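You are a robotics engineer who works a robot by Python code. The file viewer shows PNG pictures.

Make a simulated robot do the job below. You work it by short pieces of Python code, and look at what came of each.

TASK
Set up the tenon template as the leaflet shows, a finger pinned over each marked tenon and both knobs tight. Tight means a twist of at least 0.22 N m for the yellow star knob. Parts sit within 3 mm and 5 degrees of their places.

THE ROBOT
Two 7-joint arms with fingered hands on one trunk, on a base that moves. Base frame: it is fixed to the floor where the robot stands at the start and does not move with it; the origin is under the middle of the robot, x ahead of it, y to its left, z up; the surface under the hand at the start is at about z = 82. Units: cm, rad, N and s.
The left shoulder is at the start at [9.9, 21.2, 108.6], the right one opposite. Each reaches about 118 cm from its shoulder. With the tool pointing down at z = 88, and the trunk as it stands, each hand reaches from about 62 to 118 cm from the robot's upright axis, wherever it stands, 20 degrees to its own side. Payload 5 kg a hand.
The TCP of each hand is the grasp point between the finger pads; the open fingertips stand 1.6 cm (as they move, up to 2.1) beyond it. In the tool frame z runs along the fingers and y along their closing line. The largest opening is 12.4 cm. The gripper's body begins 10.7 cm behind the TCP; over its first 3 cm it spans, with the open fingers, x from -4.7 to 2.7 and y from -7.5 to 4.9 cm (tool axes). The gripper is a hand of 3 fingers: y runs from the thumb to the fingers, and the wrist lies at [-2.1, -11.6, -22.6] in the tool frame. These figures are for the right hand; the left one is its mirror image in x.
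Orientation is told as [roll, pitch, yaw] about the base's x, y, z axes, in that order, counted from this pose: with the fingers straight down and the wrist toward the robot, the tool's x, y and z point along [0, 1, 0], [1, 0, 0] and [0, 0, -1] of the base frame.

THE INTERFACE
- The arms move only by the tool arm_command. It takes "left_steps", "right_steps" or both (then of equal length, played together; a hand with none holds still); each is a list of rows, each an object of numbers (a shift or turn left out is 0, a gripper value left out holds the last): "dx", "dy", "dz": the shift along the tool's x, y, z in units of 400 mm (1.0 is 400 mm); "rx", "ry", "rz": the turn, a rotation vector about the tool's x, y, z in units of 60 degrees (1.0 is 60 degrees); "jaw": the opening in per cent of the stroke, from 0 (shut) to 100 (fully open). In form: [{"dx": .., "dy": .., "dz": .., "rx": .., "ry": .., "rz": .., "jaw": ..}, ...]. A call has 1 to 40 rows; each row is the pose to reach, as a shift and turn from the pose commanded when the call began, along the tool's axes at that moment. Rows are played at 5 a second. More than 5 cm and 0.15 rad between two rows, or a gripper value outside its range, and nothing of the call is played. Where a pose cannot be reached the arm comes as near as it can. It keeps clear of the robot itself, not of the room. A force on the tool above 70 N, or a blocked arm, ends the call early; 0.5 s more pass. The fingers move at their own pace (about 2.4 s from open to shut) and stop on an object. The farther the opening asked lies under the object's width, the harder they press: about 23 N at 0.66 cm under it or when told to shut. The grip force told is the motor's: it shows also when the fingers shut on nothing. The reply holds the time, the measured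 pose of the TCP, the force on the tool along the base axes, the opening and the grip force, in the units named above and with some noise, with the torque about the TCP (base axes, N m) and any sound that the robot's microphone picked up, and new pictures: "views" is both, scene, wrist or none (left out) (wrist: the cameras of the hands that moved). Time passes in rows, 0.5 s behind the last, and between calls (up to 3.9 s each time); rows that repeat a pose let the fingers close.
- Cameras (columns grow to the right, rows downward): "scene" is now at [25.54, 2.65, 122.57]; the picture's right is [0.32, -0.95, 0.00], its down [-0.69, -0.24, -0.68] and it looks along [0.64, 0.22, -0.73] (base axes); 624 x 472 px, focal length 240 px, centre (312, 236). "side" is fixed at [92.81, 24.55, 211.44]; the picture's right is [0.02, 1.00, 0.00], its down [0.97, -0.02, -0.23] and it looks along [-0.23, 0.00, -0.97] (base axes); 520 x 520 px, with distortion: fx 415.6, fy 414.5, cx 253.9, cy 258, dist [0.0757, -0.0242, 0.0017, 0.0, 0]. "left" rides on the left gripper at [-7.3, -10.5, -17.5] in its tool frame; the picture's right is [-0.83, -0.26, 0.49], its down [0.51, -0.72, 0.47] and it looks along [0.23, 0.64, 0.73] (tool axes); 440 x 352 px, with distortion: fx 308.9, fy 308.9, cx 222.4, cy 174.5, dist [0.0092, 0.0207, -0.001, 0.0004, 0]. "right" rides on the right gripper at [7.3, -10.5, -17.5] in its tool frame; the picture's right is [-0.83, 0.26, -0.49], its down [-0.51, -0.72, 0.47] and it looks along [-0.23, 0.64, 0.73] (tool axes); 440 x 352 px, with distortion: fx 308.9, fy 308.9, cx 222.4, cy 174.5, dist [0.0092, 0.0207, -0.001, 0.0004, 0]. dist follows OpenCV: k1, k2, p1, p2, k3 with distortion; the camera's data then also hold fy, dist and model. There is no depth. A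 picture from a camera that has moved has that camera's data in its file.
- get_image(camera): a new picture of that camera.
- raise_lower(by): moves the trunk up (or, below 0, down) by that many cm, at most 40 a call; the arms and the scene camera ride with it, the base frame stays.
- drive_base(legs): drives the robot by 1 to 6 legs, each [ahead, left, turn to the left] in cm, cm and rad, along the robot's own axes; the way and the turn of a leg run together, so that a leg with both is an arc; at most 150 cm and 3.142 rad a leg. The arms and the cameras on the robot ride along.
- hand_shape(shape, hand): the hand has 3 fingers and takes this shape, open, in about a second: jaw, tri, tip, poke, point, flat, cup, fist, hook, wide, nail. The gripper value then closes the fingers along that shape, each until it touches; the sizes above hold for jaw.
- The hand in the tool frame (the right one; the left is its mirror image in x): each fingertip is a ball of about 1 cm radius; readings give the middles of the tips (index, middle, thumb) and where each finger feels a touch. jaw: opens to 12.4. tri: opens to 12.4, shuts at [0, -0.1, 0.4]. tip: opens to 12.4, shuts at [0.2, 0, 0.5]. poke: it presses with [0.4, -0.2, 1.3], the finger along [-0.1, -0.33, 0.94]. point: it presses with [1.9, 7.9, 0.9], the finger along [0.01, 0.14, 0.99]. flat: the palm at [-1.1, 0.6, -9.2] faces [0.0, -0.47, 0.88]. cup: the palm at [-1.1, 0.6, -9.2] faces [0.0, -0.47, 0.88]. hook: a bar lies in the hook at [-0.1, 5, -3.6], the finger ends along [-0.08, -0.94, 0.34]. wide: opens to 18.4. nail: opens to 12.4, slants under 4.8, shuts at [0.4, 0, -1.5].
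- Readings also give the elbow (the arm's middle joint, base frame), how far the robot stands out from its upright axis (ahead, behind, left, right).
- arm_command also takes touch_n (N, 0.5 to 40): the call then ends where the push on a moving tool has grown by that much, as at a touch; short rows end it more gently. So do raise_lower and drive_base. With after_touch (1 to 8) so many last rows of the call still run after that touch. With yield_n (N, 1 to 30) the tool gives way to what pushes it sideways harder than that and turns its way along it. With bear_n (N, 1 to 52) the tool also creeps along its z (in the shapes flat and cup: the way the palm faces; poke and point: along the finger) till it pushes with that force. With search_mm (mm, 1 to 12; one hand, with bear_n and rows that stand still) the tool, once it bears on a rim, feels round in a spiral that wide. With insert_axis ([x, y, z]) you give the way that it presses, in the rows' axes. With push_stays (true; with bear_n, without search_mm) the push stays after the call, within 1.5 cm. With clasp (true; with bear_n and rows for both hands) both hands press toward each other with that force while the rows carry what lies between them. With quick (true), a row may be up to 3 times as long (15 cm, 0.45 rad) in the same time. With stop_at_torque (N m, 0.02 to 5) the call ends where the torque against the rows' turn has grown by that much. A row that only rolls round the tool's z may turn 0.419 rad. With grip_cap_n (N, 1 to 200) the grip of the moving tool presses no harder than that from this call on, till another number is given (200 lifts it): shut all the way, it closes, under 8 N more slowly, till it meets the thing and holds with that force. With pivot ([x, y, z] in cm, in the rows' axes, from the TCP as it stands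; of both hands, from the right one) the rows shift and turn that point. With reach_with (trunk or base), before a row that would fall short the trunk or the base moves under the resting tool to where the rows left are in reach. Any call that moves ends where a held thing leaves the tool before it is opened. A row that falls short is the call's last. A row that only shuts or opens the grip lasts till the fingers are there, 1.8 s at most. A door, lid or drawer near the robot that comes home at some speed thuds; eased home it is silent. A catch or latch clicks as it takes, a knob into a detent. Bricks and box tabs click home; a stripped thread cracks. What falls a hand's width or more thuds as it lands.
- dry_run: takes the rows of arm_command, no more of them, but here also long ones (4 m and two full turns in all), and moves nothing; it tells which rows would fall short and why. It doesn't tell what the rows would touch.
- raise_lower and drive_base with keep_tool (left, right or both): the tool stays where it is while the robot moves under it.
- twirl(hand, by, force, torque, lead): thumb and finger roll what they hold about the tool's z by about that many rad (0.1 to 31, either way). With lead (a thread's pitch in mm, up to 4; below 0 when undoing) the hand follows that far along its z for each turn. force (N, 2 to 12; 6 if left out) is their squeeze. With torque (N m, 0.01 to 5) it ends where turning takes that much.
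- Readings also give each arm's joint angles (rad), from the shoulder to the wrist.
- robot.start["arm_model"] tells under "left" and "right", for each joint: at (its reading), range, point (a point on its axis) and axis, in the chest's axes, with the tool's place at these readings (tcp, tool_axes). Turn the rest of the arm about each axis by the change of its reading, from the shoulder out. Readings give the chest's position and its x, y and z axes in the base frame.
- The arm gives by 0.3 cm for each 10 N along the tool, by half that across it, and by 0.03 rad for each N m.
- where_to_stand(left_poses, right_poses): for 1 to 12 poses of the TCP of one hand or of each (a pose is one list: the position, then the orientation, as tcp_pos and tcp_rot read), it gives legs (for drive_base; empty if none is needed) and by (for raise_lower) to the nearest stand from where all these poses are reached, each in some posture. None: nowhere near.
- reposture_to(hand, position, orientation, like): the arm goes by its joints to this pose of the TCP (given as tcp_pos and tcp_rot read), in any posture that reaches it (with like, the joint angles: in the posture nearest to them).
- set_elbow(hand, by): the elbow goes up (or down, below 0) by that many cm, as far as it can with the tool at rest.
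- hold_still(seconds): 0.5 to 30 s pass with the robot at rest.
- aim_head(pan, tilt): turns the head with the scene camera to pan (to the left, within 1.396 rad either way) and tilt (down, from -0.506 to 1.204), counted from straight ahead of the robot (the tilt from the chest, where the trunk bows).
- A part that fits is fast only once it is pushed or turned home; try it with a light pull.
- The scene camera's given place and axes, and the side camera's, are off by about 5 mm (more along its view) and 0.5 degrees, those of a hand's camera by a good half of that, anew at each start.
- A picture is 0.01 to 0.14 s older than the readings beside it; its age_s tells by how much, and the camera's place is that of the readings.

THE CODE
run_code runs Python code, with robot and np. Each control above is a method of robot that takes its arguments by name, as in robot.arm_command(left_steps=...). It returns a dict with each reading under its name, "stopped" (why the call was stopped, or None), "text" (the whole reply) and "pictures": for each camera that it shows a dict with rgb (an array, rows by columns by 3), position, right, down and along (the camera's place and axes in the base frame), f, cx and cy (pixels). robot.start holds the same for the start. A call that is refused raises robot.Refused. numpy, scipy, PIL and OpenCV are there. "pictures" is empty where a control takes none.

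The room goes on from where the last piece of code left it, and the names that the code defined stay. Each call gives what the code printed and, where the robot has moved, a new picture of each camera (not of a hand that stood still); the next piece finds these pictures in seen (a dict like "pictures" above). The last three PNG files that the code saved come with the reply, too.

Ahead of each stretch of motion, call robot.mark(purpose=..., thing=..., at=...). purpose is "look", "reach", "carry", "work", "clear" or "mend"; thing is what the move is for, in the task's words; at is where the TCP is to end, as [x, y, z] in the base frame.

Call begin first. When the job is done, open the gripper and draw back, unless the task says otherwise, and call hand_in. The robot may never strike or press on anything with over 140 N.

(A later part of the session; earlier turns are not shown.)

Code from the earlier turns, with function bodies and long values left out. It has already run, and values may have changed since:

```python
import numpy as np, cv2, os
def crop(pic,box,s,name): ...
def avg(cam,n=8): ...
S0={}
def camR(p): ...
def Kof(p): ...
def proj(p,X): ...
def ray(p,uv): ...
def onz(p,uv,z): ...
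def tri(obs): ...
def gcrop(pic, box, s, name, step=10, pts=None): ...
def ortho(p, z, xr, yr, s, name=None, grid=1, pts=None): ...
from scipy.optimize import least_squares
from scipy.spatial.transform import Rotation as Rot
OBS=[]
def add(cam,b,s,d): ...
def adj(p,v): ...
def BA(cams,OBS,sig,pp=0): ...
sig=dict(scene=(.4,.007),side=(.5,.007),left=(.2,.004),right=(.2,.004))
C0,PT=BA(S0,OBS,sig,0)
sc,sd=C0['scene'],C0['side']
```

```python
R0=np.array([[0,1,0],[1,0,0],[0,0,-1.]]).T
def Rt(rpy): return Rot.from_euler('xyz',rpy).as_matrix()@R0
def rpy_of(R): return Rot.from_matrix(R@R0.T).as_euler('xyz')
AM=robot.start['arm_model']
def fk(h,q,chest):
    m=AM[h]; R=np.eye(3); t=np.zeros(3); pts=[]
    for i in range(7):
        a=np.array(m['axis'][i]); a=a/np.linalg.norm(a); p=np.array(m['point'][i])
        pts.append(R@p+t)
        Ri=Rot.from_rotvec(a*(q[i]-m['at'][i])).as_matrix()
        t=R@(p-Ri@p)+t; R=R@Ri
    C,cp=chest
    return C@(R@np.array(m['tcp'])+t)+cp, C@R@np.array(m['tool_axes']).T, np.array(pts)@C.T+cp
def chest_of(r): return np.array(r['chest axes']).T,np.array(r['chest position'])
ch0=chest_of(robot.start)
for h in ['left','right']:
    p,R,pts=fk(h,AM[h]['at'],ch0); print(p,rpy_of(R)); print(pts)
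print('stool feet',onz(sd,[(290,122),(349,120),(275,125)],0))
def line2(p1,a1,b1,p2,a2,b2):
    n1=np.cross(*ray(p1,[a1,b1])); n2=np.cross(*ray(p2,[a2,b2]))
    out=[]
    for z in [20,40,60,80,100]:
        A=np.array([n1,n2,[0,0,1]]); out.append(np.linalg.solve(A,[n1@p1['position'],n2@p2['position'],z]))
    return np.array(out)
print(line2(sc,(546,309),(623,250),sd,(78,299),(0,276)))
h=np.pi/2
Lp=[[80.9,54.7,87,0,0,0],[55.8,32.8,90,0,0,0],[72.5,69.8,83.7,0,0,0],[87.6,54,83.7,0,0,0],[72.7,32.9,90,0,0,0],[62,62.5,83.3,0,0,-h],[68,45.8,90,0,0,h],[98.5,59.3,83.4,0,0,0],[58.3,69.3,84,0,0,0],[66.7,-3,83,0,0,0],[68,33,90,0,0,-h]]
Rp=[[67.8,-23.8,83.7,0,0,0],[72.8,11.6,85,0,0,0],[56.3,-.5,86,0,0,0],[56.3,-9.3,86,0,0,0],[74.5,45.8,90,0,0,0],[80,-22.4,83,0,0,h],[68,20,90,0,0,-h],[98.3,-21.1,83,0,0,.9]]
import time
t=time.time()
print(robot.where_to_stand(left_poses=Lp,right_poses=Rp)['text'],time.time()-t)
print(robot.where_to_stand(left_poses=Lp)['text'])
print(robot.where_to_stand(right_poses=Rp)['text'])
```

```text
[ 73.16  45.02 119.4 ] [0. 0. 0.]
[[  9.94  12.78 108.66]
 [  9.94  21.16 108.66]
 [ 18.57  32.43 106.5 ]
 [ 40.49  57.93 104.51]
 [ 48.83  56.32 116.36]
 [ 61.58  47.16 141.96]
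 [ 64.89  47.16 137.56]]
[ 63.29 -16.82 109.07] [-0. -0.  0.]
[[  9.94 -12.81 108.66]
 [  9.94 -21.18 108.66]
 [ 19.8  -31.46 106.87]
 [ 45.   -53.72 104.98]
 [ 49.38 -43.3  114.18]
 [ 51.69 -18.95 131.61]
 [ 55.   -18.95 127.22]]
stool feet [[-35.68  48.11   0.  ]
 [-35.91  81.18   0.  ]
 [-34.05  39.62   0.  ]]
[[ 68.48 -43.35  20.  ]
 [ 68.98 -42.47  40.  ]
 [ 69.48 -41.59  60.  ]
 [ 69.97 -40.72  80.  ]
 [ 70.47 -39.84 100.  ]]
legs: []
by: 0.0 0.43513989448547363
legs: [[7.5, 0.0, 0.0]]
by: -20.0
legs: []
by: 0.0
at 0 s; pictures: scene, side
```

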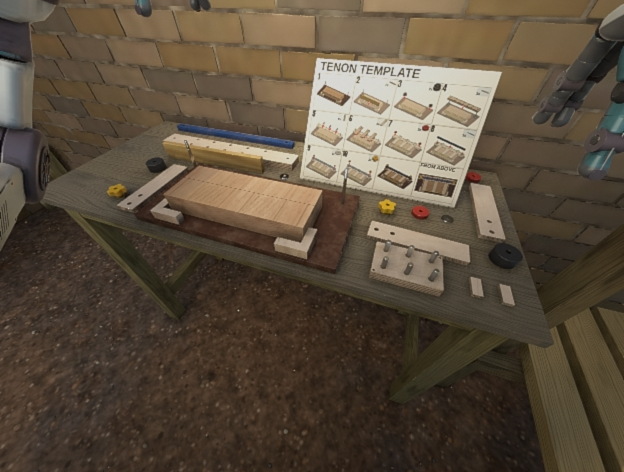

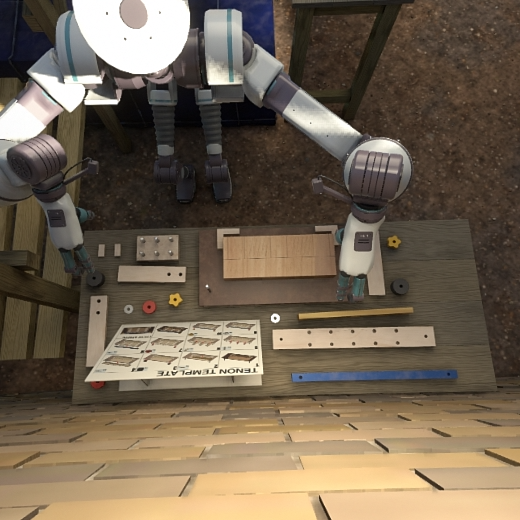

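```python
def bright(p,g=0.6):
    q=dict(p); q['rgb']=(255*(p['rgb']/255.)**g).astype(np.uint8); return q
gcrop(bright(S0['side']),(0,200,130,400),6,'a.png',20)
gcrop(bright(S0['scene']),(480,170,624,400),5,'b.png',20)
gcrop(bright(S0['right']),(200,150,440,352),5,'c.png',20)
```

```text
at 0 s; pictures: a.png, b.png, c.png
```

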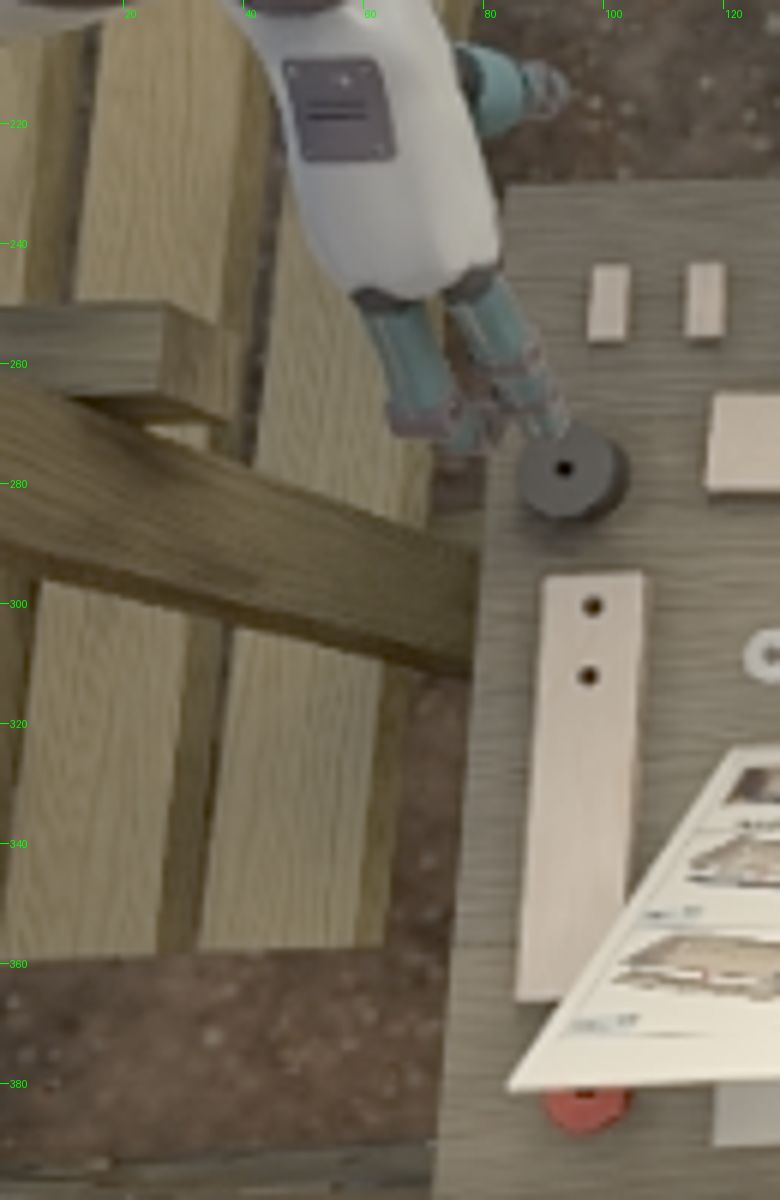

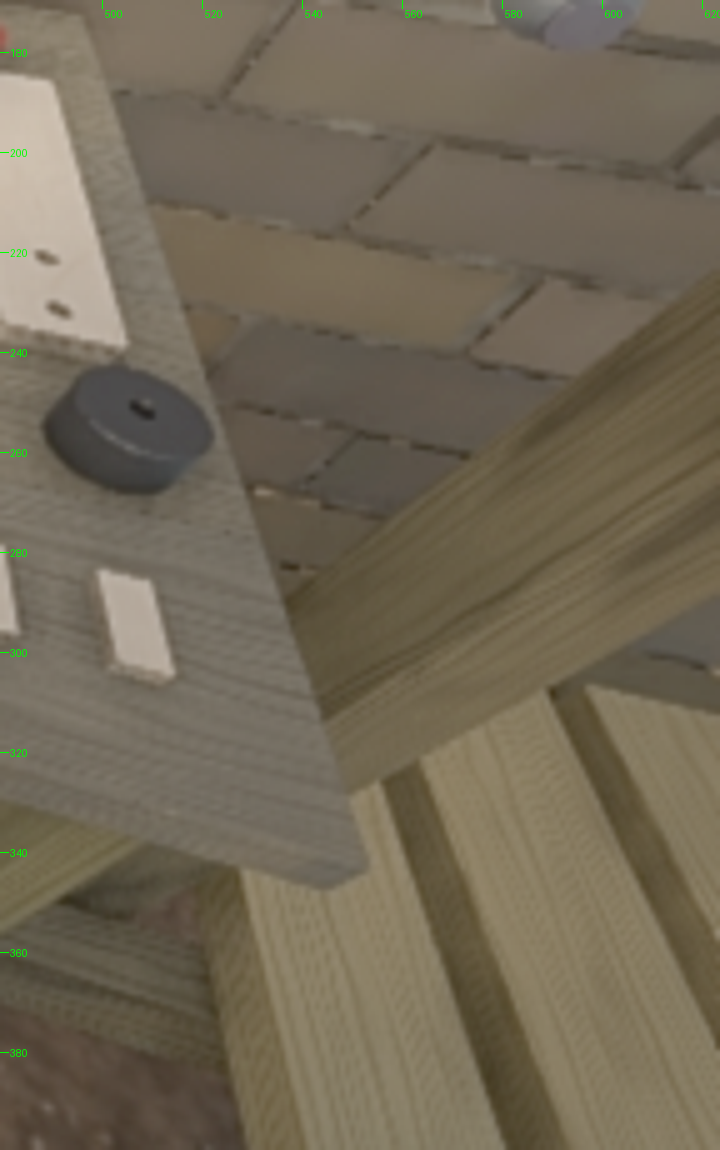

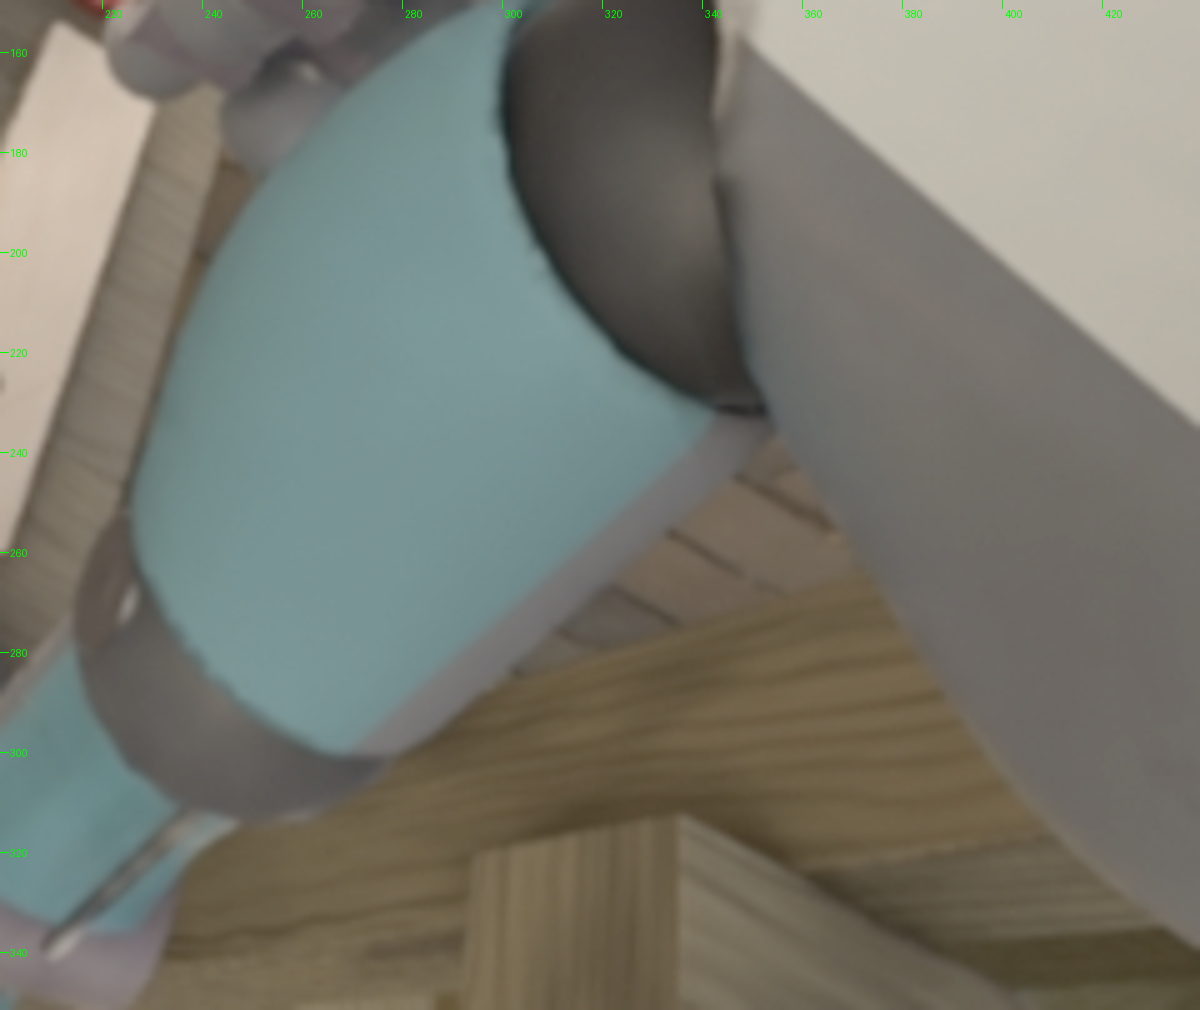

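```python
rt=C0['right']
f=lambda b,s,x,y:(b[0]+x/s-.5,b[1]+y/s-.5)
sb=lambda x,y:f((0,200),6,x,y); cb=lambda x,y:f((480,170),5,x,y); rb=lambda x,y:f((200,150),5,x,y)
print('far-left edge'); print(line2(sc,cb(290,598),cb(718,272),sd,sb(0,545),sb(470,660)))
print(line2(rt,rb(490,688),rb(865,572),sd,sb(0,545),sb(470,660)))
print('near-left edge'); print(line2(sc,cb(325,722),cb(718,465),sd,sb(0,378),sb(478,553)))
print('rail corner',tri([(rt,rb(681,816)),(sd,sb(165,396))]))
def rows_to(cur,tgt,jaw=None):
    p0,Ra=cur; p1,Rb=tgt
    d=Ra.T@(np.array(p1)-p0)/40; rv=Rot.from_matrix(Ra.T@Rb).as_rotvec()/(np.pi/3)
    r=dict(zip(['dx','dy','dz','rx','ry','rz'],map(float,np.r_[d,rv])))
    if jaw is not None: r['jaw']=float(jaw)
    return r
ST=dict(robot.start)
def meas(h,r=None):
    r=r or ST; return np.array(r[h+'_tcp_pos'],float),Rt(r[h+'_tcp_rot'])
def dry(h,poses):
    cur=meas(h); rows=[rows_to(cur,(p[:3],Rt(p[3:]))) for p in poses]
    return robot.dry_run(**{h+'_steps':rows})
for p in Lp: print('L',np.array(p),dry('left',[p])['text'])
for p in Rp: print('R',np.array(p),dry('right',[p])['text'])
```

```text
far-left edge
[[ 73.73 -39.33  20.  ]
 [ 73.83 -39.47  40.  ]
 [ 73.92 -39.6   60.  ]
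 [ 74.01 -39.74  80.  ]
 [ 74.11 -39.87 100.  ]]
[[ 73.61 -39.77  20.  ]
 [ 73.75 -39.74  40.  ]
 [ 73.89 -39.71  60.  ]
 [ 74.03 -39.69  80.  ]
 [ 74.17 -39.66 100.  ]]
near-left edge
[[ 67.11 -40.1   20.  ]
 [ 67.17 -39.92  40.  ]
 [ 67.23 -39.74  60.  ]
 [ 67.29 -39.56  80.  ]
 [ 67.35 -39.38 100.  ]]
rail corner (array([ 66.99, -35.55, 100.69]), [array([-2.2, -1.6]), array([-1. , -0.5])])
L [80.9 54.7 87.   0.   0.   0. ] every row is in reach
left fingertips at the last pose, as now bent (base frame): [[88.1, 53.9, 86.6], [88.1, 56.4, 86.5], [73.8, 54.8, 86.8]]
L [55.8 32.8 90.   0.   0.   0. ] every row is in reach
left fingertips at the last pose, as now bent (base frame): [[63.0, 32.0, 89.6], [63.0, 34.5, 89.5], [48.7, 32.9, 89.8]]
L [72.5 69.8 83.7  0.   0.   0. ] every row is in reach
left fingertips at the last pose, as now bent (base frame): [[79.7, 69.0, 83.3], [79.7, 71.5, 83.2], [65.4, 69.9, 83.5]]
L [87.6 54.  83.7  0.   0.   0. ] every row is in reach
left fingertips at the last pose, as now bent (base frame): [[94.8, 53.2, 83.3], [94.8, 55.7, 83.2], [80.5, 54.1, 83.5]]
L [72.7 32.9 90.   0.   0.   0. ] every row is in reach
left fingertips at the last pose, as now bent (base frame): [[79.9, 32.1, 89.6], [79.9, 34.6, 89.5], [65.6, 33.0, 89.8]]
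L [62.   62.5  83.3   0.    0.   -1.57] every row is in reach
left fingertips at the last pose, as now bent (base frame): [[61.2, 55.5, 82.9], [63.7, 55.5, 82.8], [62.1, 69.8, 83.1]]
L [68.   45.8  90.    0.    0.    1.57] every row is in reach
left fingertips at the last pose, as now bent (base frame): [[69.0, 53.0, 89.6], [66.5, 53.0, 89.5], [68.1, 38.7, 89.8]]
L [98.5 59.3 83.4  0.   0.   0. ] every row is in reach
left fingertips at the last pose, as now bent (base frame): [[105.7, 58.5, 83.1], [105.7, 61.0, 83.0], [91.4, 59.4, 83.2]]
L [58.3 69.3 84.   0.   0.   0. ] every row is in reach
left fingertips at the last pose, as now bent (base frame): [[65.5, 68.5, 83.6], [65.5, 71.0, 83.5], [51.2, 69.4, 83.8]]
L [66.7 -3.  83.   0.   0.   0. ] every row is in reach
left fingertips at the last pose, as now bent (base frame): [[73.9, -3.8, 82.6], [73.9, -1.3, 82.5], [59.6, -2.9, 82.8]]
L [68.   33.   90.    0.    0.   -1.57] every row is in reach
left fingertips at the last pose, as now bent (base frame): [[67.2, 26.0, 89.6], [69.7, 26.0, 89.5], [68.1, 40.3, 89.8]]
R [ 67.8 -23.8  83.7   0.    0.    0. ] every row is in reach
right fingertips at the last pose, as now bent (base frame): [[75.0, -23.0, 83.3], [75.1, -25.5, 83.2], [60.7, -23.9, 83.5]]
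R [72.8 11.6 85.   0.   0.   0. ] every row is in reach
right fingertips at the last pose, as now bent (base frame): [[80.0, 12.4, 84.7], [80.1, 9.9, 84.6], [65.7, 11.5, 84.9]]
R [56.3 -0.5 86.   0.   0.   0. ] every row is in reach
right fingertips at the last pose, as now bent (base frame): [[63.5, 0.3, 85.6], [63.6, -2.2, 85.5], [49.2, -0.6, 85.8]]
R [56.3 -9.3 86.   0.   0.   0. ] every row is in reach
right fingertips at the last pose, as now bent (base frame): [[63.5, -8.5, 85.6], [63.6, -11.0, 85.5], [49.2, -9.4, 85.8]]
R [74.5 45.8 90.   0.   0.   0. ] every row is in reach
right fingertips at the last pose, as now bent (base frame): [[81.7, 46.6, 89.7], [81.8, 44.1, 89.6], [67.4, 45.7, 89.9]]
R [ 80.   -22.4   83.     0.     0.     1.57] right hand would fall short: row 1 (row 1: joint 7 at its end (1 is at the shoulder); short by 15.7 cm and 0.785 rad; another posture of the arm reaches the last pose; with reach_with the robot looks for a place from which the rows are in reach)
right fingertips at the last pose, as now bent (base frame): [[79.2, -15.4, 82.6], [81.7, -15.3, 82.5], [80.1, -29.7, 82.8]]
R [68.   20.   90.    0.    0.   -1.57] every row is in reach
right fingertips at the last pose, as now bent (base frame): [[69.0, 12.8, 89.7], [66.5, 12.7, 89.6], [68.1, 27.1, 89.9]]
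R [ 98.3 -21.1  83.    0.    0.    0.9] right hand would fall short: row 1 (row 1: joint 7 at its end (1 is at the shoulder); short by 13.9 cm and 0.279 rad; another posture of the arm reaches the last pose; with reach_with the robot looks for a place from which the rows are in reach)
right fingertips at the last pose, as now bent (base frame): [[102.1, -15.1, 82.7], [104.1, -16.5, 82.6], [93.9, -26.8, 82.8]]
at 0 s; pictures: scene, side
```

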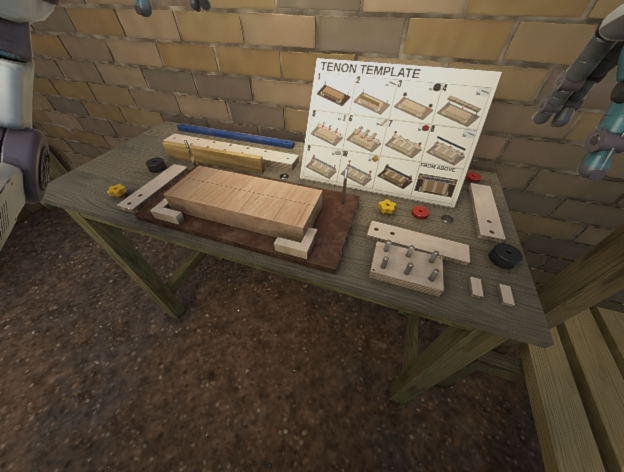

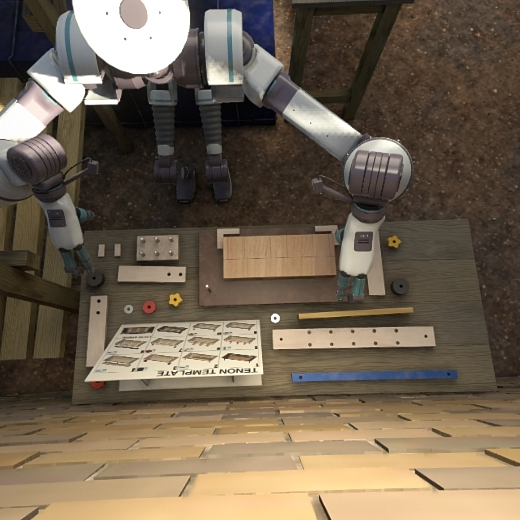

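```python
r=dry('right',[Rp[0]]); print({k:v for k,v in r.items() if k!='pictures'})
def wallview(p,x,name,yr=(20,80),zr=(80,112),s=16):
    ys=np.arange(yr[1],yr[0],-1/s); zs=np.arange(zr[1],zr[0],-1/s); Y,Z=np.meshgrid(ys,zs)
    uv=proj(p,np.c_[np.full(Y.size,x),Y.ravel(),Z.ravel()]).astype(np.float32)
    return cv2.remap(p['rgb'],uv[:,0].reshape(Y.shape),uv[:,1].reshape(Y.shape),cv2.INTER_CUBIC)
for x in np.arange(102,112,.5):
    a=wallview(C0['left'],x,None,(40,60),(90,112),6).astype(float).mean(2); b=wallview(sc,x,None,(40,60),(90,112),6).astype(float).mean(2)
    hp=lambda a:a-cv2.GaussianBlur(a,(0,0),8)
    print(x,round(np.corrcoef(hp(a).ravel(),hp(b).ravel())[0,1],2),end='; ')
def jac(h,q,chest):
    m=AM[h]; R=np.eye(3); t=np.zeros(3); P=[];A=[]
    for i in range(7):
        a=np.array(m['axis'][i]); a=a/np.linalg.norm(a); p=np.array(m['point'][i])
        P.append(R@p+t); A.append(R@a)
        K=np.array([[0,-a[2],a[1]],[a[2],0,-a[0]],[-a[1],a[0],0]]); th=q[i]-m['at'][i]
        Ri=np.eye(3)+np.sin(th)*K+(1-np.cos(th))*K@K
        t=R@(p-Ri@p)+t; R=R@Ri
    C,cp=chest; x=C@(R@np.array(m['tcp'])+t)+cp; P=np.array(P)@C.T+cp; A=np.array(A)@C.T
    return x,C@R@np.array(m['tool_axes']).T,P,np.r_[np.cross(A,x-P).T,A.T*30]
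def ik(h,q,pos,R,chest,it=40):
    q=np.array(q,float); lo,hi=np.array(AM[h]['range']).T
    for _ in range(it):
        x,Rc,P,J=jac(h,q,chest); e=np.r_[pos-x,30*Rot.from_matrix(R@Rc.T).as_rotvec()]
        if np.linalg.norm(e)<.02: break
        free=np.ones(7,bool)
        for k in range(3):
            Jf=J*free; dq=Jf.T@np.linalg.solve(Jf@Jf.T+1*np.eye(6),e)
            bad=((q+dq>hi)&(q>=hi-1e-6))|((q+dq<lo)&(q<=lo+1e-6))
            if not (bad&free).any(): break
            free&=~bad
        q=np.clip(q+dq*min(1,.3/max(1e-9,abs(dq).max())),lo,hi)
    return q,np.linalg.norm(e),P
def follow(h,q,poses,chest,show=True):
    x,R,_,_=jac(h,np.array(q),chest); cur=np.r_[x,rpy_of(R)]
    for p in poses:
        p=np.array(p,float); worst=0
        for s in np.linspace(0,1,16)[1:]:
            c=cur+(p-cur)*s; q,e,P=ik(h,q,c[:3],Rt(c[3:]),chest); worst=max(worst,e)
        cur=p
        if show: print(h[0],p,'err %.1f'%worst,'q',q,'elb',P[3].round(0),'wr',P[5].round(0))
    return q
print()
for dy in [0,20]:
    ch=(ch0[0],ch0[1]+[0,dy,0]); print('stand',dy)
    q0=follow('right',AM['right']['at'],[Rp[0],Rp[1],Rp[2],Rp[4],[80,-22.4,83,0,0,-h],[66,20,90,0,0,h],[98.3,-21.1,83,0,0,.2]],ch)
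    q0=follow('left',AM['left']['at'],Lp[:9]+[[80,-22.4,83,0,0,-h],[66,20,90,0,0,h]],ch)
```

```text
{'stopped': None, 'text': 'every row is in reach\nright fingertips at the last pose, as now bent (base frame): [[75.0, -23.0, 83.3], [75.1, -25.5, 83.2], [60.7, -23.9, 83.5]]', 'every row is in reach': '', 'right fingertips at the last pose, as now bent (base frame)': [[75.0, -23.0, 83.3], [75.1, -25.5, 83.2], [60.7, -23.9, 83.5]]}
102.0 -0.01; 102.5 0.03; 103.0 0.14; 103.5 0.26; 104.0 0.33; 104.5 0.27; 105.0 0.17; 105.5 0.09; 106.0 0.02; 106.5 -0.06; 107.0 -0.09; 107.5 -0.07; 108.0 -0.04; 108.5 -0.02; 109.0 -0.01; 109.5 -0.01; 110.0 -0.02; 110.5 -0.03; 111.0 -0.02; 111.5 -0.01; 
stand 0
r [ 67.8 -23.8  83.7   0.    0.    0. ] err 0.0 q [ 1.55  1.05 -0.87  2.24 -2.3   1.51 -2.15] elb [ 32. -61.  95.] wr [ 56. -26. 106.]
r [72.8 11.6 85.   0.   0.   0. ] err 0.0 q [ 1.78  0.27 -1.13  1.89 -2.55  1.84 -1.91] elb [ 53. -31.  91.] wr [ 61.   9. 108.]
r [56.3 -0.5 86.   0.   0.   0. ] err 0.0 q [ 1.75  0.55 -1.13  2.42 -2.41  2.01 -1.68] elb [ 49. -43.  91.] wr [ 45.  -3. 109.]
r [74.5 45.8 90.   0.   0.   0. ] err 0.0 q [ 2.18 -0.4  -1.44  1.02 -2.3   1.56 -1.76] elb [ 53.   1. 108.] wr [ 63.  44. 113.]
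r [ 80.   -22.4   83.     0.     0.    -1.57] err 0.0 q [ 2.24  0.61 -1.69  1.62 -1.91  2.01 -0.64] elb [ 51. -46. 110.] wr [ 78. -11. 106.]
r [66.   20.   90.    0.    0.    1.57] err 15.4 q [ 2.22  0.53 -1.49  1.86 -1.69  0.98 -3.  ] elb [ 52. -42. 119.] wr [ 67.  -1. 113.]
r [ 98.3 -21.1  83.    0.    0.    0.2] err 12.7 q [ 2.3   0.66 -1.81  1.3  -1.78  0.84 -2.58] elb [ 50. -48. 112.] wr [ 87. -25. 106.]
l [80.9 54.7 87.   0.   0.   0. ] err 0.0 q [ 1.32  1.   -0.26  1.6   0.99 -1.42  0.17] elb [30. 61. 91.] wr [ 69.  57. 110.]
l [55.8 32.8 90.   0.   0.   0. ] err 0.0 q [ 0.95  1.18 -0.04  2.47  1.04 -1.64  0.83] elb [19. 65. 92.] wr [ 44.  35. 113.]
l [72.5 69.8 83.7  0.   0.   0. ] err 0.0 q [ 0.96  1.2   0.02  1.51  1.22 -1.26 -0.07] elb [19. 66. 93.] wr [ 61.  72. 106.]
l [87.6 54.  83.7  0.   0.   0. ] err 0.0 q [ 1.44  0.88 -0.34  1.41  0.9  -1.37  0.09] elb [35. 57. 89.] wr [ 76.  56. 106.]
l [72.7 32.9 90.   0.   0.   0. ] err 0.0 q [ 1.34  0.89 -0.34  2.07  0.86 -1.69  0.6 ] elb [33. 58. 87.] wr [ 61.  35. 113.]
l [62.   62.5  83.3   0.    0.   -1.57] err 0.0 q [ 1.14  1.16 -0.11  1.37  1.79 -1.91 -1.48] elb [23. 65. 93.] wr [ 64.  74. 106.]
l [68.   45.8  90.    0.    0.    1.57] err 0.0 q [ 2.42  1.15 -1.75  1.95  1.18 -2.    2.26] elb [ 32.  63. 113.] wr [ 66.  34. 113.]
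l [98.5 59.3 83.4  0.   0.   0. ] err 0.0 q [ 2.2   0.89 -1.65  0.84  1.66 -0.87 -0.06] elb [ 43.  56. 108.] wr [ 87.  61. 106.]
l [58.3 69.3 84.   0.   0.   0. ] err 0.0 q [ 2.29  1.8  -1.68  1.82  1.53 -0.9   0.02] elb [  3.  69. 108.] wr [ 47.  71. 107.]
l [ 80.   -22.4   83.     0.     0.    -1.57] err 0.0 q [ 2.16  0.18 -1.56  1.24  1.88 -1.   -0.61] elb [ 58.  26. 106.] wr [ 82. -11. 106.]
l [66.   20.   90.    0.    0.    1.57] err 0.0 q [ 2.52  0.69 -1.86  2.01  1.56 -2.01  2.81] elb [ 47.  49. 120.] wr [ 64.   8. 113.]
stand 20
r [ 67.8 -23.8  83.7   0.    0.    0. ] err 0.0 q [ 1.37  1.43 -0.73  2.09 -2.05  1.11 -2.45] elb [ 18. -48. 104.] wr [ 56. -26. 106.]
r [72.8 11.6 85.   0.   0.   0. ] err 0.0 q [ 1.66  0.65 -0.95  2.09 -2.44  1.73 -2.08] elb [ 45. -28.  90.] wr [ 61.   9. 108.]
r [56.3 -0.5 86.   0.   0.   0. ] err 0.5 q [ 1.52  1.08 -0.81  2.51 -2.26  1.67 -1.97] elb [ 31. -42.  95.] wr [ 45.  -3. 109.]
r [74.5 45.8 90.   0.   0.   0. ] err 0.0 q [ 1.91 -0.02 -1.16  1.59 -2.55  1.84 -1.88] elb [56.  3. 96.] wr [ 63.  44. 113.]
r [ 80.   -22.4   83.     0.     0.    -1.57] err 0.0 q [ 2.05  0.91 -1.42  1.62 -2.19  2.   -0.99] elb [ 42. -37. 104.] wr [ 78. -11. 106.]
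r [66.   20.   90.    0.    0.    1.57] err 14.7 q [ 2.86  0.59 -2.3   2.17 -1.6   0.36 -3.  ] elb [ 40. -28. 134.] wr [ 60.   3. 110.]
r [ 98.3 -21.1  83.    0.    0.    0.2] err 20.5 q [ 2.26  0.85 -1.74  1.15 -1.57  0.82 -3.  ] elb [ 44. -35. 110.] wr [ 87. -25. 106.]
l [80.9 54.7 87.   0.   0.   0. ] err 0.0 q [ 1.42  0.84 -0.44  1.84  0.81 -1.57  0.5 ] elb [36. 76. 88.] wr [ 69.  57. 110.]
l [55.8 32.8 90.   0.   0.   0. ] err 0.3 q [ 1.57  0.76 -0.75  2.51  0.85 -2.01  1.21] elb [41. 72. 89.] wr [ 45.  35. 113.]
l [72.5 69.8 83.7  0.   0.   0. ] err 0.0 q [ 1.21  1.32 -0.48  1.9   1.13 -1.16  0.47] elb [20. 87. 99.] wr [ 61.  72. 106.]
l [87.6 54.  83.7  0.   0.   0. ] err 0.0 q [ 1.56  0.82 -0.67  1.65  0.83 -1.4   0.51] elb [39. 75. 91.] wr [ 76.  56. 106.]
l [72.7 32.9 90.   0.   0.   0. ] err 0.0 q [ 1.62  0.66 -0.76  2.11  0.74 -1.82  0.94] elb [44. 69. 89.] wr [ 61.  35. 113.]
l [62.   62.5  83.3   0.    0.   -1.57] err 0.0 q [ 1.23  1.22 -0.43  1.78  1.93 -1.56 -1.14] elb [23. 86. 96.] wr [ 64.  74. 106.]
l [68.   45.8  90.    0.    0.    1.57] err 0.0 q [ 2.51  0.79 -1.87  1.98  1.47 -2.01  2.68] elb [ 45.  73. 119.] wr [ 66.  34. 113.]
l [98.5 59.3 83.4  0.   0.   0. ] err 0.0 q [ 2.34  0.82 -1.87  1.22  1.43 -0.82  0.51] elb [ 45.  74. 112.] wr [ 87.  61. 106.]
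l [58.3 69.3 84.   0.   0.   0. ] err 0.0 q [ 2.52  1.74 -1.91  2.21  1.18 -1.02  0.58] elb [  6.  89. 106.] wr [ 47.  71. 107.]
l [ 80.   -22.4   83.     0.     0.    -1.57] err 0.0 q [ 2.16 -0.29 -1.58  0.69  1.95 -1.02 -0.71] elb [ 55.  24. 107.] wr [ 82. -11. 106.]
l [66.   20.   90.    0.    0.    1.57] err 0.0 q [ 2.77  0.16 -2.14  1.79  1.94 -1.69  2.93] elb [ 51.  46. 133.] wr [ 64.   8. 113.]
at 0 s; pictures: scene, side
```

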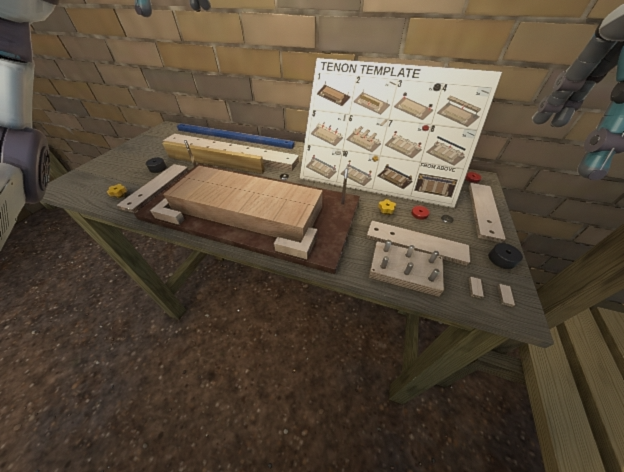

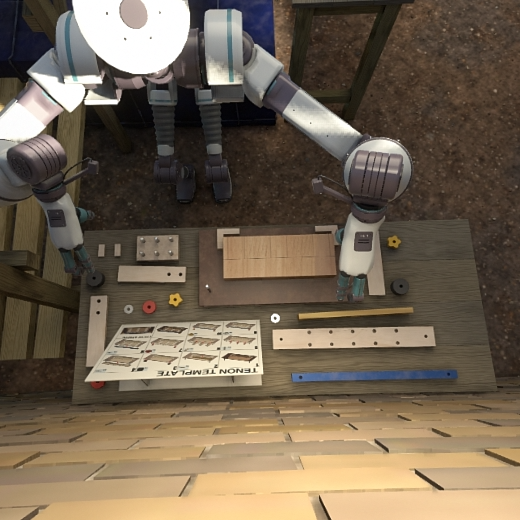

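```python
t=time.time()
for i in range(4):
    r=robot.get_image(camera='left'); p=r['pictures']['left']; print(p['position'],np.array(p['along']).round(4).tolist(),p['rgb'].mean(),list(r.keys()))
print(time.time()-t)
print('strip left end',onz(sd,[f((260,215),7,1071,645),f((260,215),7,1074,682),f((260,215),7,271,691),f((260,215),7,273,730)],87.25))
print('fC',onz(sc,[f((100,115),7,*a) for a in [(204,620),(282,562),(119,632),(228,662),(517,342),(610,364)]],83.5))
print('studL',onz(sc,[f((100,115),7,598,181)],93.8))
def swivel(h,q,pos,R,chest):
    q,e,P=ik(h,q,np.array(pos,float),R,chest,80)
    if e>.3: return None
    lo,hi=np.array(AM[h]['range']).T; out=[(q,P)]
    for sg in (1,-1):
        qq=q.copy(); prev=None
        for k in range(40):
            J=jac(h,qq,chest)[3]; n=np.linalg.svd(J)[2][-1]
            n=n*sg*np.sign(n[2]) if prev is None else n*np.sign(n@prev)
            prev=n; q2=qq+n*.12
            if (q2<lo).any() or (q2>hi).any(): break
            qq,e,P=ik(h,q2,np.array(pos,float),R,chest,10)
            if e>.3: break
            out.append((qq,P)) if sg==1 else out.insert(0,(qq,P))
    return out
def segdist(a,b,lo,hi):
    s=a+np.linspace(0,1,30)[:,None]*(b-a); return np.linalg.norm(np.maximum(0,np.maximum(np.array(lo)-s,s-np.array(hi))),axis=1).min()
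BOX=dict(post=([67.3,-47,0],[74,-39.6,140]),rail=([63,-150,92],[67.3,-35.5,100.7]),table=([51,-28.8,78],[104,94.5,84]))
def chest_guess(dy,up,dx=0):
    b=.631*(1-up/28.8); C=Rot.from_euler('y',b).as_matrix(); return C,np.array([8.33*(1-up/28.8)+dx,dy,109.84+up])
for dy,up in [(0,0),(10,0),(10,12),(20,12)]:
    ch=chest_guess(dy,up); print('stand',dy,up)
    o=swivel('right',[1.7,.7,-.9,1.3,-2.3,1.2,-2.3],[98.3,-21.1,83.5],Rt([0,0,0]),ch)
    if o:
        for q,P in o[::3]: print('  ',q,P[3].round(0),{k:round(segdist(P[3],P[5],*v),1) for k,v in BOX.items()})
```

```text
[ 62.63  37.62 136.89] [0.6413, 0.2316, -0.7315] 92.56366649449036 ['stopped', 'text', 'taken', 'pictures']
[ 62.63  37.62 136.89] [0.6413, 0.2316, -0.7315] 95.80810950413223 ['stopped', 'text', 'taken', 'pictures']
[ 62.63  37.62 136.89] [0.6413, 0.2316, -0.7315] 99.13080018939394 ['stopped', 'text', 'taken', 'pictures']
[ 62.63  37.62 136.89] [0.6413, 0.2316, -0.7315] 110.0190685261708 ['stopped', 'text', 'taken', 'pictures']
1.3588290214538574
strip left end [[79.23 71.81 87.25]
 [80.78 71.75 87.25]
 [80.54 38.11 87.25]
 [82.18 38.11 87.25]]
fC [[55.77 62.86 83.5 ]
 [59.39 62.91 83.5 ]
 [54.25 65.2  83.5 ]
 [54.24 60.14 83.5 ]
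 [75.23 65.69 83.5 ]
 [75.04 60.58 83.5 ]]
studL [72.31 54.16 93.8 ]
stand 0 0
   [ 2.68  0.43 -2.53  1.33 -1.47  0.53 -2.22] [ 51. -39. 126.] {'post': np.float64(7.0), 'rail': np.float64(15.5), 'table': np.float64(22.1)}
   [ 2.57  0.53 -2.3   1.33 -1.65  0.68 -2.21] [ 50. -43. 122.] {'post': np.float64(5.0), 'rail': np.float64(13.3), 'table': np.float64(22.1)}
   [ 2.44  0.61 -2.05  1.33 -1.8   0.82 -2.25] [ 50. -46. 117.] {'post': np.float64(3.7), 'rail': np.float64(10.8), 'table': np.float64(22.1)}
   [ 2.3   0.65 -1.79  1.33 -1.93  0.95 -2.3 ] [ 50. -47. 112.] {'post': np.float64(3.0), 'rail': np.float64(8.3), 'table': np.float64(22.1)}
   [ 2.14  0.66 -1.52  1.33 -2.06  1.08 -2.36] [ 50. -48. 106.] {'post': np.float64(3.0), 'rail': np.float64(5.5), 'table': np.float64(22.1)}
   [ 1.99  0.64 -1.26  1.33 -2.19  1.19 -2.44] [ 50. -47. 101.] {'post': np.float64(3.4), 'rail': np.float64(2.1), 'table': np.float64(20.4)}
   [ 1.84  0.58 -1.    1.33 -2.32  1.3  -2.53] [ 50. -45.  96.] {'post': np.float64(4.3), 'rail': np.float64(0.0), 'table': np.float64(17.6)}
   [ 1.72  0.5  -0.75  1.33 -2.48  1.4  -2.64] [ 49. -42.  91.] {'post': np.float64(6.0), 'rail': np.float64(0.7), 'table': np.float64(13.6)}
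   [ 1.63  0.38 -0.52  1.33 -2.65  1.48 -2.77] [ 49. -37.  87.] {'post': np.float64(8.4), 'rail': np.float64(3.1), 'table': np.float64(8.6)}
   [ 1.56  0.25 -0.3   1.33 -2.83  1.55 -2.92] [ 49. -32.  84.] {'post': np.float64(11.6), 'rail': np.float64(6.7), 'table': np.float64(2.7)}
stand 10 0
   [ 2.67  0.57 -2.53  1.29 -1.39  0.52 -2.44] [ 48. -35. 125.] {'post': np.float64(9.9), 'rail': np.float64(15.4), 'table': np.float64(22.1)}
   [ 2.57  0.66 -2.29  1.29 -1.58  0.66 -2.42] [ 48. -38. 120.] {'post': np.float64(8.3), 'rail': np.float64(13.2), 'table': np.float64(22.1)}
   [ 2.43  0.73 -2.03  1.29 -1.73  0.79 -2.43] [ 47. -41. 116.] {'post': np.float64(7.2), 'rail': np.float64(10.8), 'table': np.float64(22.1)}
   [ 2.28  0.77 -1.77  1.29 -1.86  0.91 -2.47] [ 47. -42. 111.] {'post': np.float64(6.7), 'rail': np.float64(8.3), 'table': np.float64(22.1)}
   [ 2.12  0.77 -1.5   1.29 -1.99  1.02 -2.52] [ 47. -42. 106.] {'post': np.float64(6.6), 'rail': np.float64(5.5), 'table': np.float64(22.1)}
   [ 1.97  0.75 -1.23  1.29 -2.11  1.14 -2.59] [ 47. -41. 101.] {'post': np.float64(7.0), 'rail': np.float64(2.9), 'table': np.float64(19.9)}
   [ 1.83  0.69 -0.96  1.29 -2.24  1.24 -2.67] [ 47. -40.  96.] {'post': np.float64(7.9), 'rail': np.float64(2.5), 'table': np.float64(16.1)}
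   [ 1.71  0.61 -0.71  1.29 -2.39  1.34 -2.77] [ 47. -37.  92.] {'post': np.float64(9.4), 'rail': np.float64(4.1), 'table': np.float64(11.1)}
   [ 1.62  0.49 -0.47  1.29 -2.56  1.44 -2.88] [ 47. -32.  88.] {'post': np.float64(11.6), 'rail': np.float64(6.6), 'table': np.float64(5.7)}
stand 10 12
   [ 2.19  0.47 -2.55  1.1  -1.34  0.39 -2.48] [ 50. -31. 129.] {'post': np.float64(11.9), 'rail': np.float64(17.6), 'table': np.float64(22.1)}
   [ 2.1   0.56 -2.32  1.1  -1.55  0.51 -2.44] [ 49. -34. 126.] {'post': np.float64(10.3), 'rail': np.float64(15.9), 'table': np.float64(22.1)}
   [ 1.99  0.62 -2.06  1.1  -1.73  0.63 -2.46] [ 47. -37. 122.] {'post': np.float64(9.3), 'rail': np.float64(14.0), 'table': np.float64(22.1)}
   [ 1.86  0.66 -1.79  1.1  -1.88  0.74 -2.5 ] [ 46. -38. 117.] {'post': np.float64(8.8), 'rail': np.float64(12.0), 'table': np.float64(22.1)}
   [ 1.73  0.67 -1.52  1.1  -2.02  0.85 -2.56] [ 46. -38. 113.] {'post': np.float64(8.8), 'rail': np.float64(10.0), 'table': np.float64(22.1)}
   [ 1.59  0.65 -1.24  1.1  -2.16  0.95 -2.64] [ 45. -37. 108.] {'post': np.float64(9.3), 'rail': np.float64(7.9), 'table': np.float64(22.1)}
   [ 1.46  0.6  -0.97  1.1  -2.3   1.05 -2.73] [ 44. -36. 104.] {'post': np.float64(10.2), 'rail': np.float64(6.6), 'table': np.float64(20.9)}
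   [ 1.36  0.52 -0.71  1.1  -2.46  1.14 -2.83] [ 44. -33. 100.] {'post': np.float64(11.7), 'rail': np.float64(7.0), 'table': np.float64(17.1)}
   [ 1.28  0.42 -0.46  1.1  -2.62  1.22 -2.95] [ 44. -29.  97.] {'post': np.float64(13.6), 'rail': np.float64(9.0), 'table': np.float64(13.8)}
stand 20 12
   [ 2.14  0.58 -2.5   0.99 -1.11  0.4  -2.84] [ 48. -26. 127.] {'post': np.float64(15.1), 'rail': np.float64(17.9), 'table': np.float64(22.1)}
   [ 2.07  0.65 -2.28  0.99 -1.35  0.49 -2.76] [ 46. -28. 124.] {'post': np.float64(14.0), 'rail': np.float64(16.6), 'table': np.float64(22.1)}
   [ 1.97  0.7  -2.03  0.99 -1.55  0.6  -2.74] [ 45. -30. 121.] {'post': np.float64(13.2), 'rail': np.float64(15.1), 'table': np.float64(22.1)}
   [ 1.84  0.73 -1.76  0.99 -1.73  0.7  -2.75] [ 44. -31. 117.] {'post': np.float64(12.8), 'rail': np.float64(13.6), 'table': np.float64(22.1)}
   [ 1.71  0.74 -1.49  0.99 -1.88  0.8  -2.79] [ 44. -31. 113.] {'post': np.float64(12.8), 'rail': np.float64(12.2), 'table': np.float64(22.1)}
   [ 1.58  0.72 -1.21  0.99 -2.04  0.9  -2.84] [ 43. -30. 109.] {'post': np.float64(13.2), 'rail': np.float64(11.0), 'table': np.float64(22.1)}
   [ 1.47  0.67 -0.94  0.99 -2.19  1.   -2.91] [ 43. -29. 105.] {'post': np.float64(13.9), 'rail': np.float64(10.5), 'table': np.float64(21.3)}
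   [ 1.37  0.59 -0.67  0.99 -2.35  1.09 -3.  ] [ 43. -26. 101.] {'post': np.float64(15.1), 'rail': np.float64(11.1), 'table': np.float64(18.2)}
at 0 s; pictures: none, as the robot has not moved
```

```python
from scipy.spatial.transform import Slerp
LOG=[]
def upd(r):
    global ST
    for k,v in r.items():
        if k not in('pictures','text'): ST[k]=v
    LOG.append({k:v for k,v in r.items() if k!='pictures'}); return r
def show(r,hs=('left','right')):
    s='t=%s stop=%s'%(r.get('clock'),r.get('stopped'))
    for h in hs:
        if h+'_tcp_pos' in r:
            s+='\n %s pos %s rot %s F %s T %s gap %s grip %s elb %s q %s tips %s'%(h[0],r[h+'_tcp_pos'],r[h+'_tcp_rot'],r[h+'_contact_force'],r[h+'_ft_torque'],r[h+'_finger_gap'],r[h+'_grip_force'],np.round(r[h+'_elbow']).tolist(),np.round(r[h+'_joint angles'],2).tolist(),r[h+'_fingertips'])
    known=('clock','left_tcp','right_tcp','left_contact_force','right_contact_force','left_ft','right_ft','left_finger_gap','right_finger_gap','left_grip_force','right_grip_force','left_shape','right_shape','left_fingertips','right_fingertips','left_joint','right_joint','left_elbow','right_elbow','trunk travel','robot x','stands out','chest ','head pan')
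    ex=[l for l in r['text'].split('\n') if not l.startswith(known)]
    print(s+('\n  | '+' | '.join(ex) if ex else ''))
robot.mark(purpose='reach',thing='yellow strip',at=[73.1,55.0,119.4])
r=upd(robot.drive_base(legs=[[0,10,0]])); show(r)
r=upd(robot.raise_lower(by=12,keep_tool='both')); print(r['text'])
```

```text
t=2.0 stop=None
 l pos [73.07, 55.36, 119.35] rot [0.0, 0.001, 0.002] F [0.5, 0.6, -1.1] T [-0.02, 0.01, -0.01] gap 12.35 grip 0.1 elb [40.0, 68.0, 105.0] q [1.96, 0.9, -0.36, 1.68, 1.07, -2.01, 0.34] tips [[-0.91, 7.06, 0.41], [1.57, 7.05, 0.56], [0.0, -7.19, 0.28]]
 r pos [63.27, -6.4, 109.06] rot [-0.001, 0.0, 0.002] F [0.1, 0.2, 0.3] T [-0.04, -0.04, 0.01] gap 12.38 grip 0.0 elb [45.0, -43.0, 105.0] q [2.02, 0.8, -0.75, 2.22, -1.94, 2.0, -2.04] tips [[0.9, 7.13, 0.39], [-1.48, 7.23, 0.5], [0.03, -7.17, 0.23]]
clock: 4.2
left_tcp_pos: [72.99, 55.5, 119.19]
left_tcp_rot: [0.0, 0.003, 0.002]
left_contact_force: [0.5, -0.8, 0.2]
left_ft_torque: [0.01, -0.01, 0.01]
left_finger_gap: 12.35
left_grip_force: 0.1
left_shape: jaw
left_fingertips: [[-0.91, 7.06, 0.41], [1.57, 7.05, 0.56], [0.0, -7.19, 0.28]]
left_joint angles: [1.593, 0.972, -0.333, 1.782, 1.061, -1.822, 0.374]
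left_elbow: [34.06, 70.22, 109.74]
right_tcp_pos: [63.15, -6.43, 108.94]
right_tcp_rot: [-0.001, 0.0, 0.002]
right_contact_force: [-0.2, -0.4, 0.5]
right_ft_torque: [-0.02, 0.03, 0.01]
right_finger_gap: 12.38
right_grip_force: 0.0
right_shape: jaw
right_fingertips: [[0.9, 7.13, 0.39], [-1.48, 7.23, 0.5], [0.03, -7.17, 0.23]]
right_joint angles: [1.749, 0.88, -0.864, 2.276, -2.107, 1.815, -2.033]
right_elbow: [39.49, -46.21, 111.23]
trunk travel left (down, up): [-39.5, 16.8]
robot x, y, heading: [0.11, 10.12, 0.001]
stands out: [82.7, 27.3, 69.3, 65.4]
chest position: [6.15, 10.31, 121.03]
chest axes: [[0.8658, 0.0008, -0.5004], [-0.0009, 1.0, 0.0], [0.5004, 0.0005, 0.8658]]
head pan, tilt: [0.328, 0.822]
at 4 s; pictures: scene, right, left, side
```

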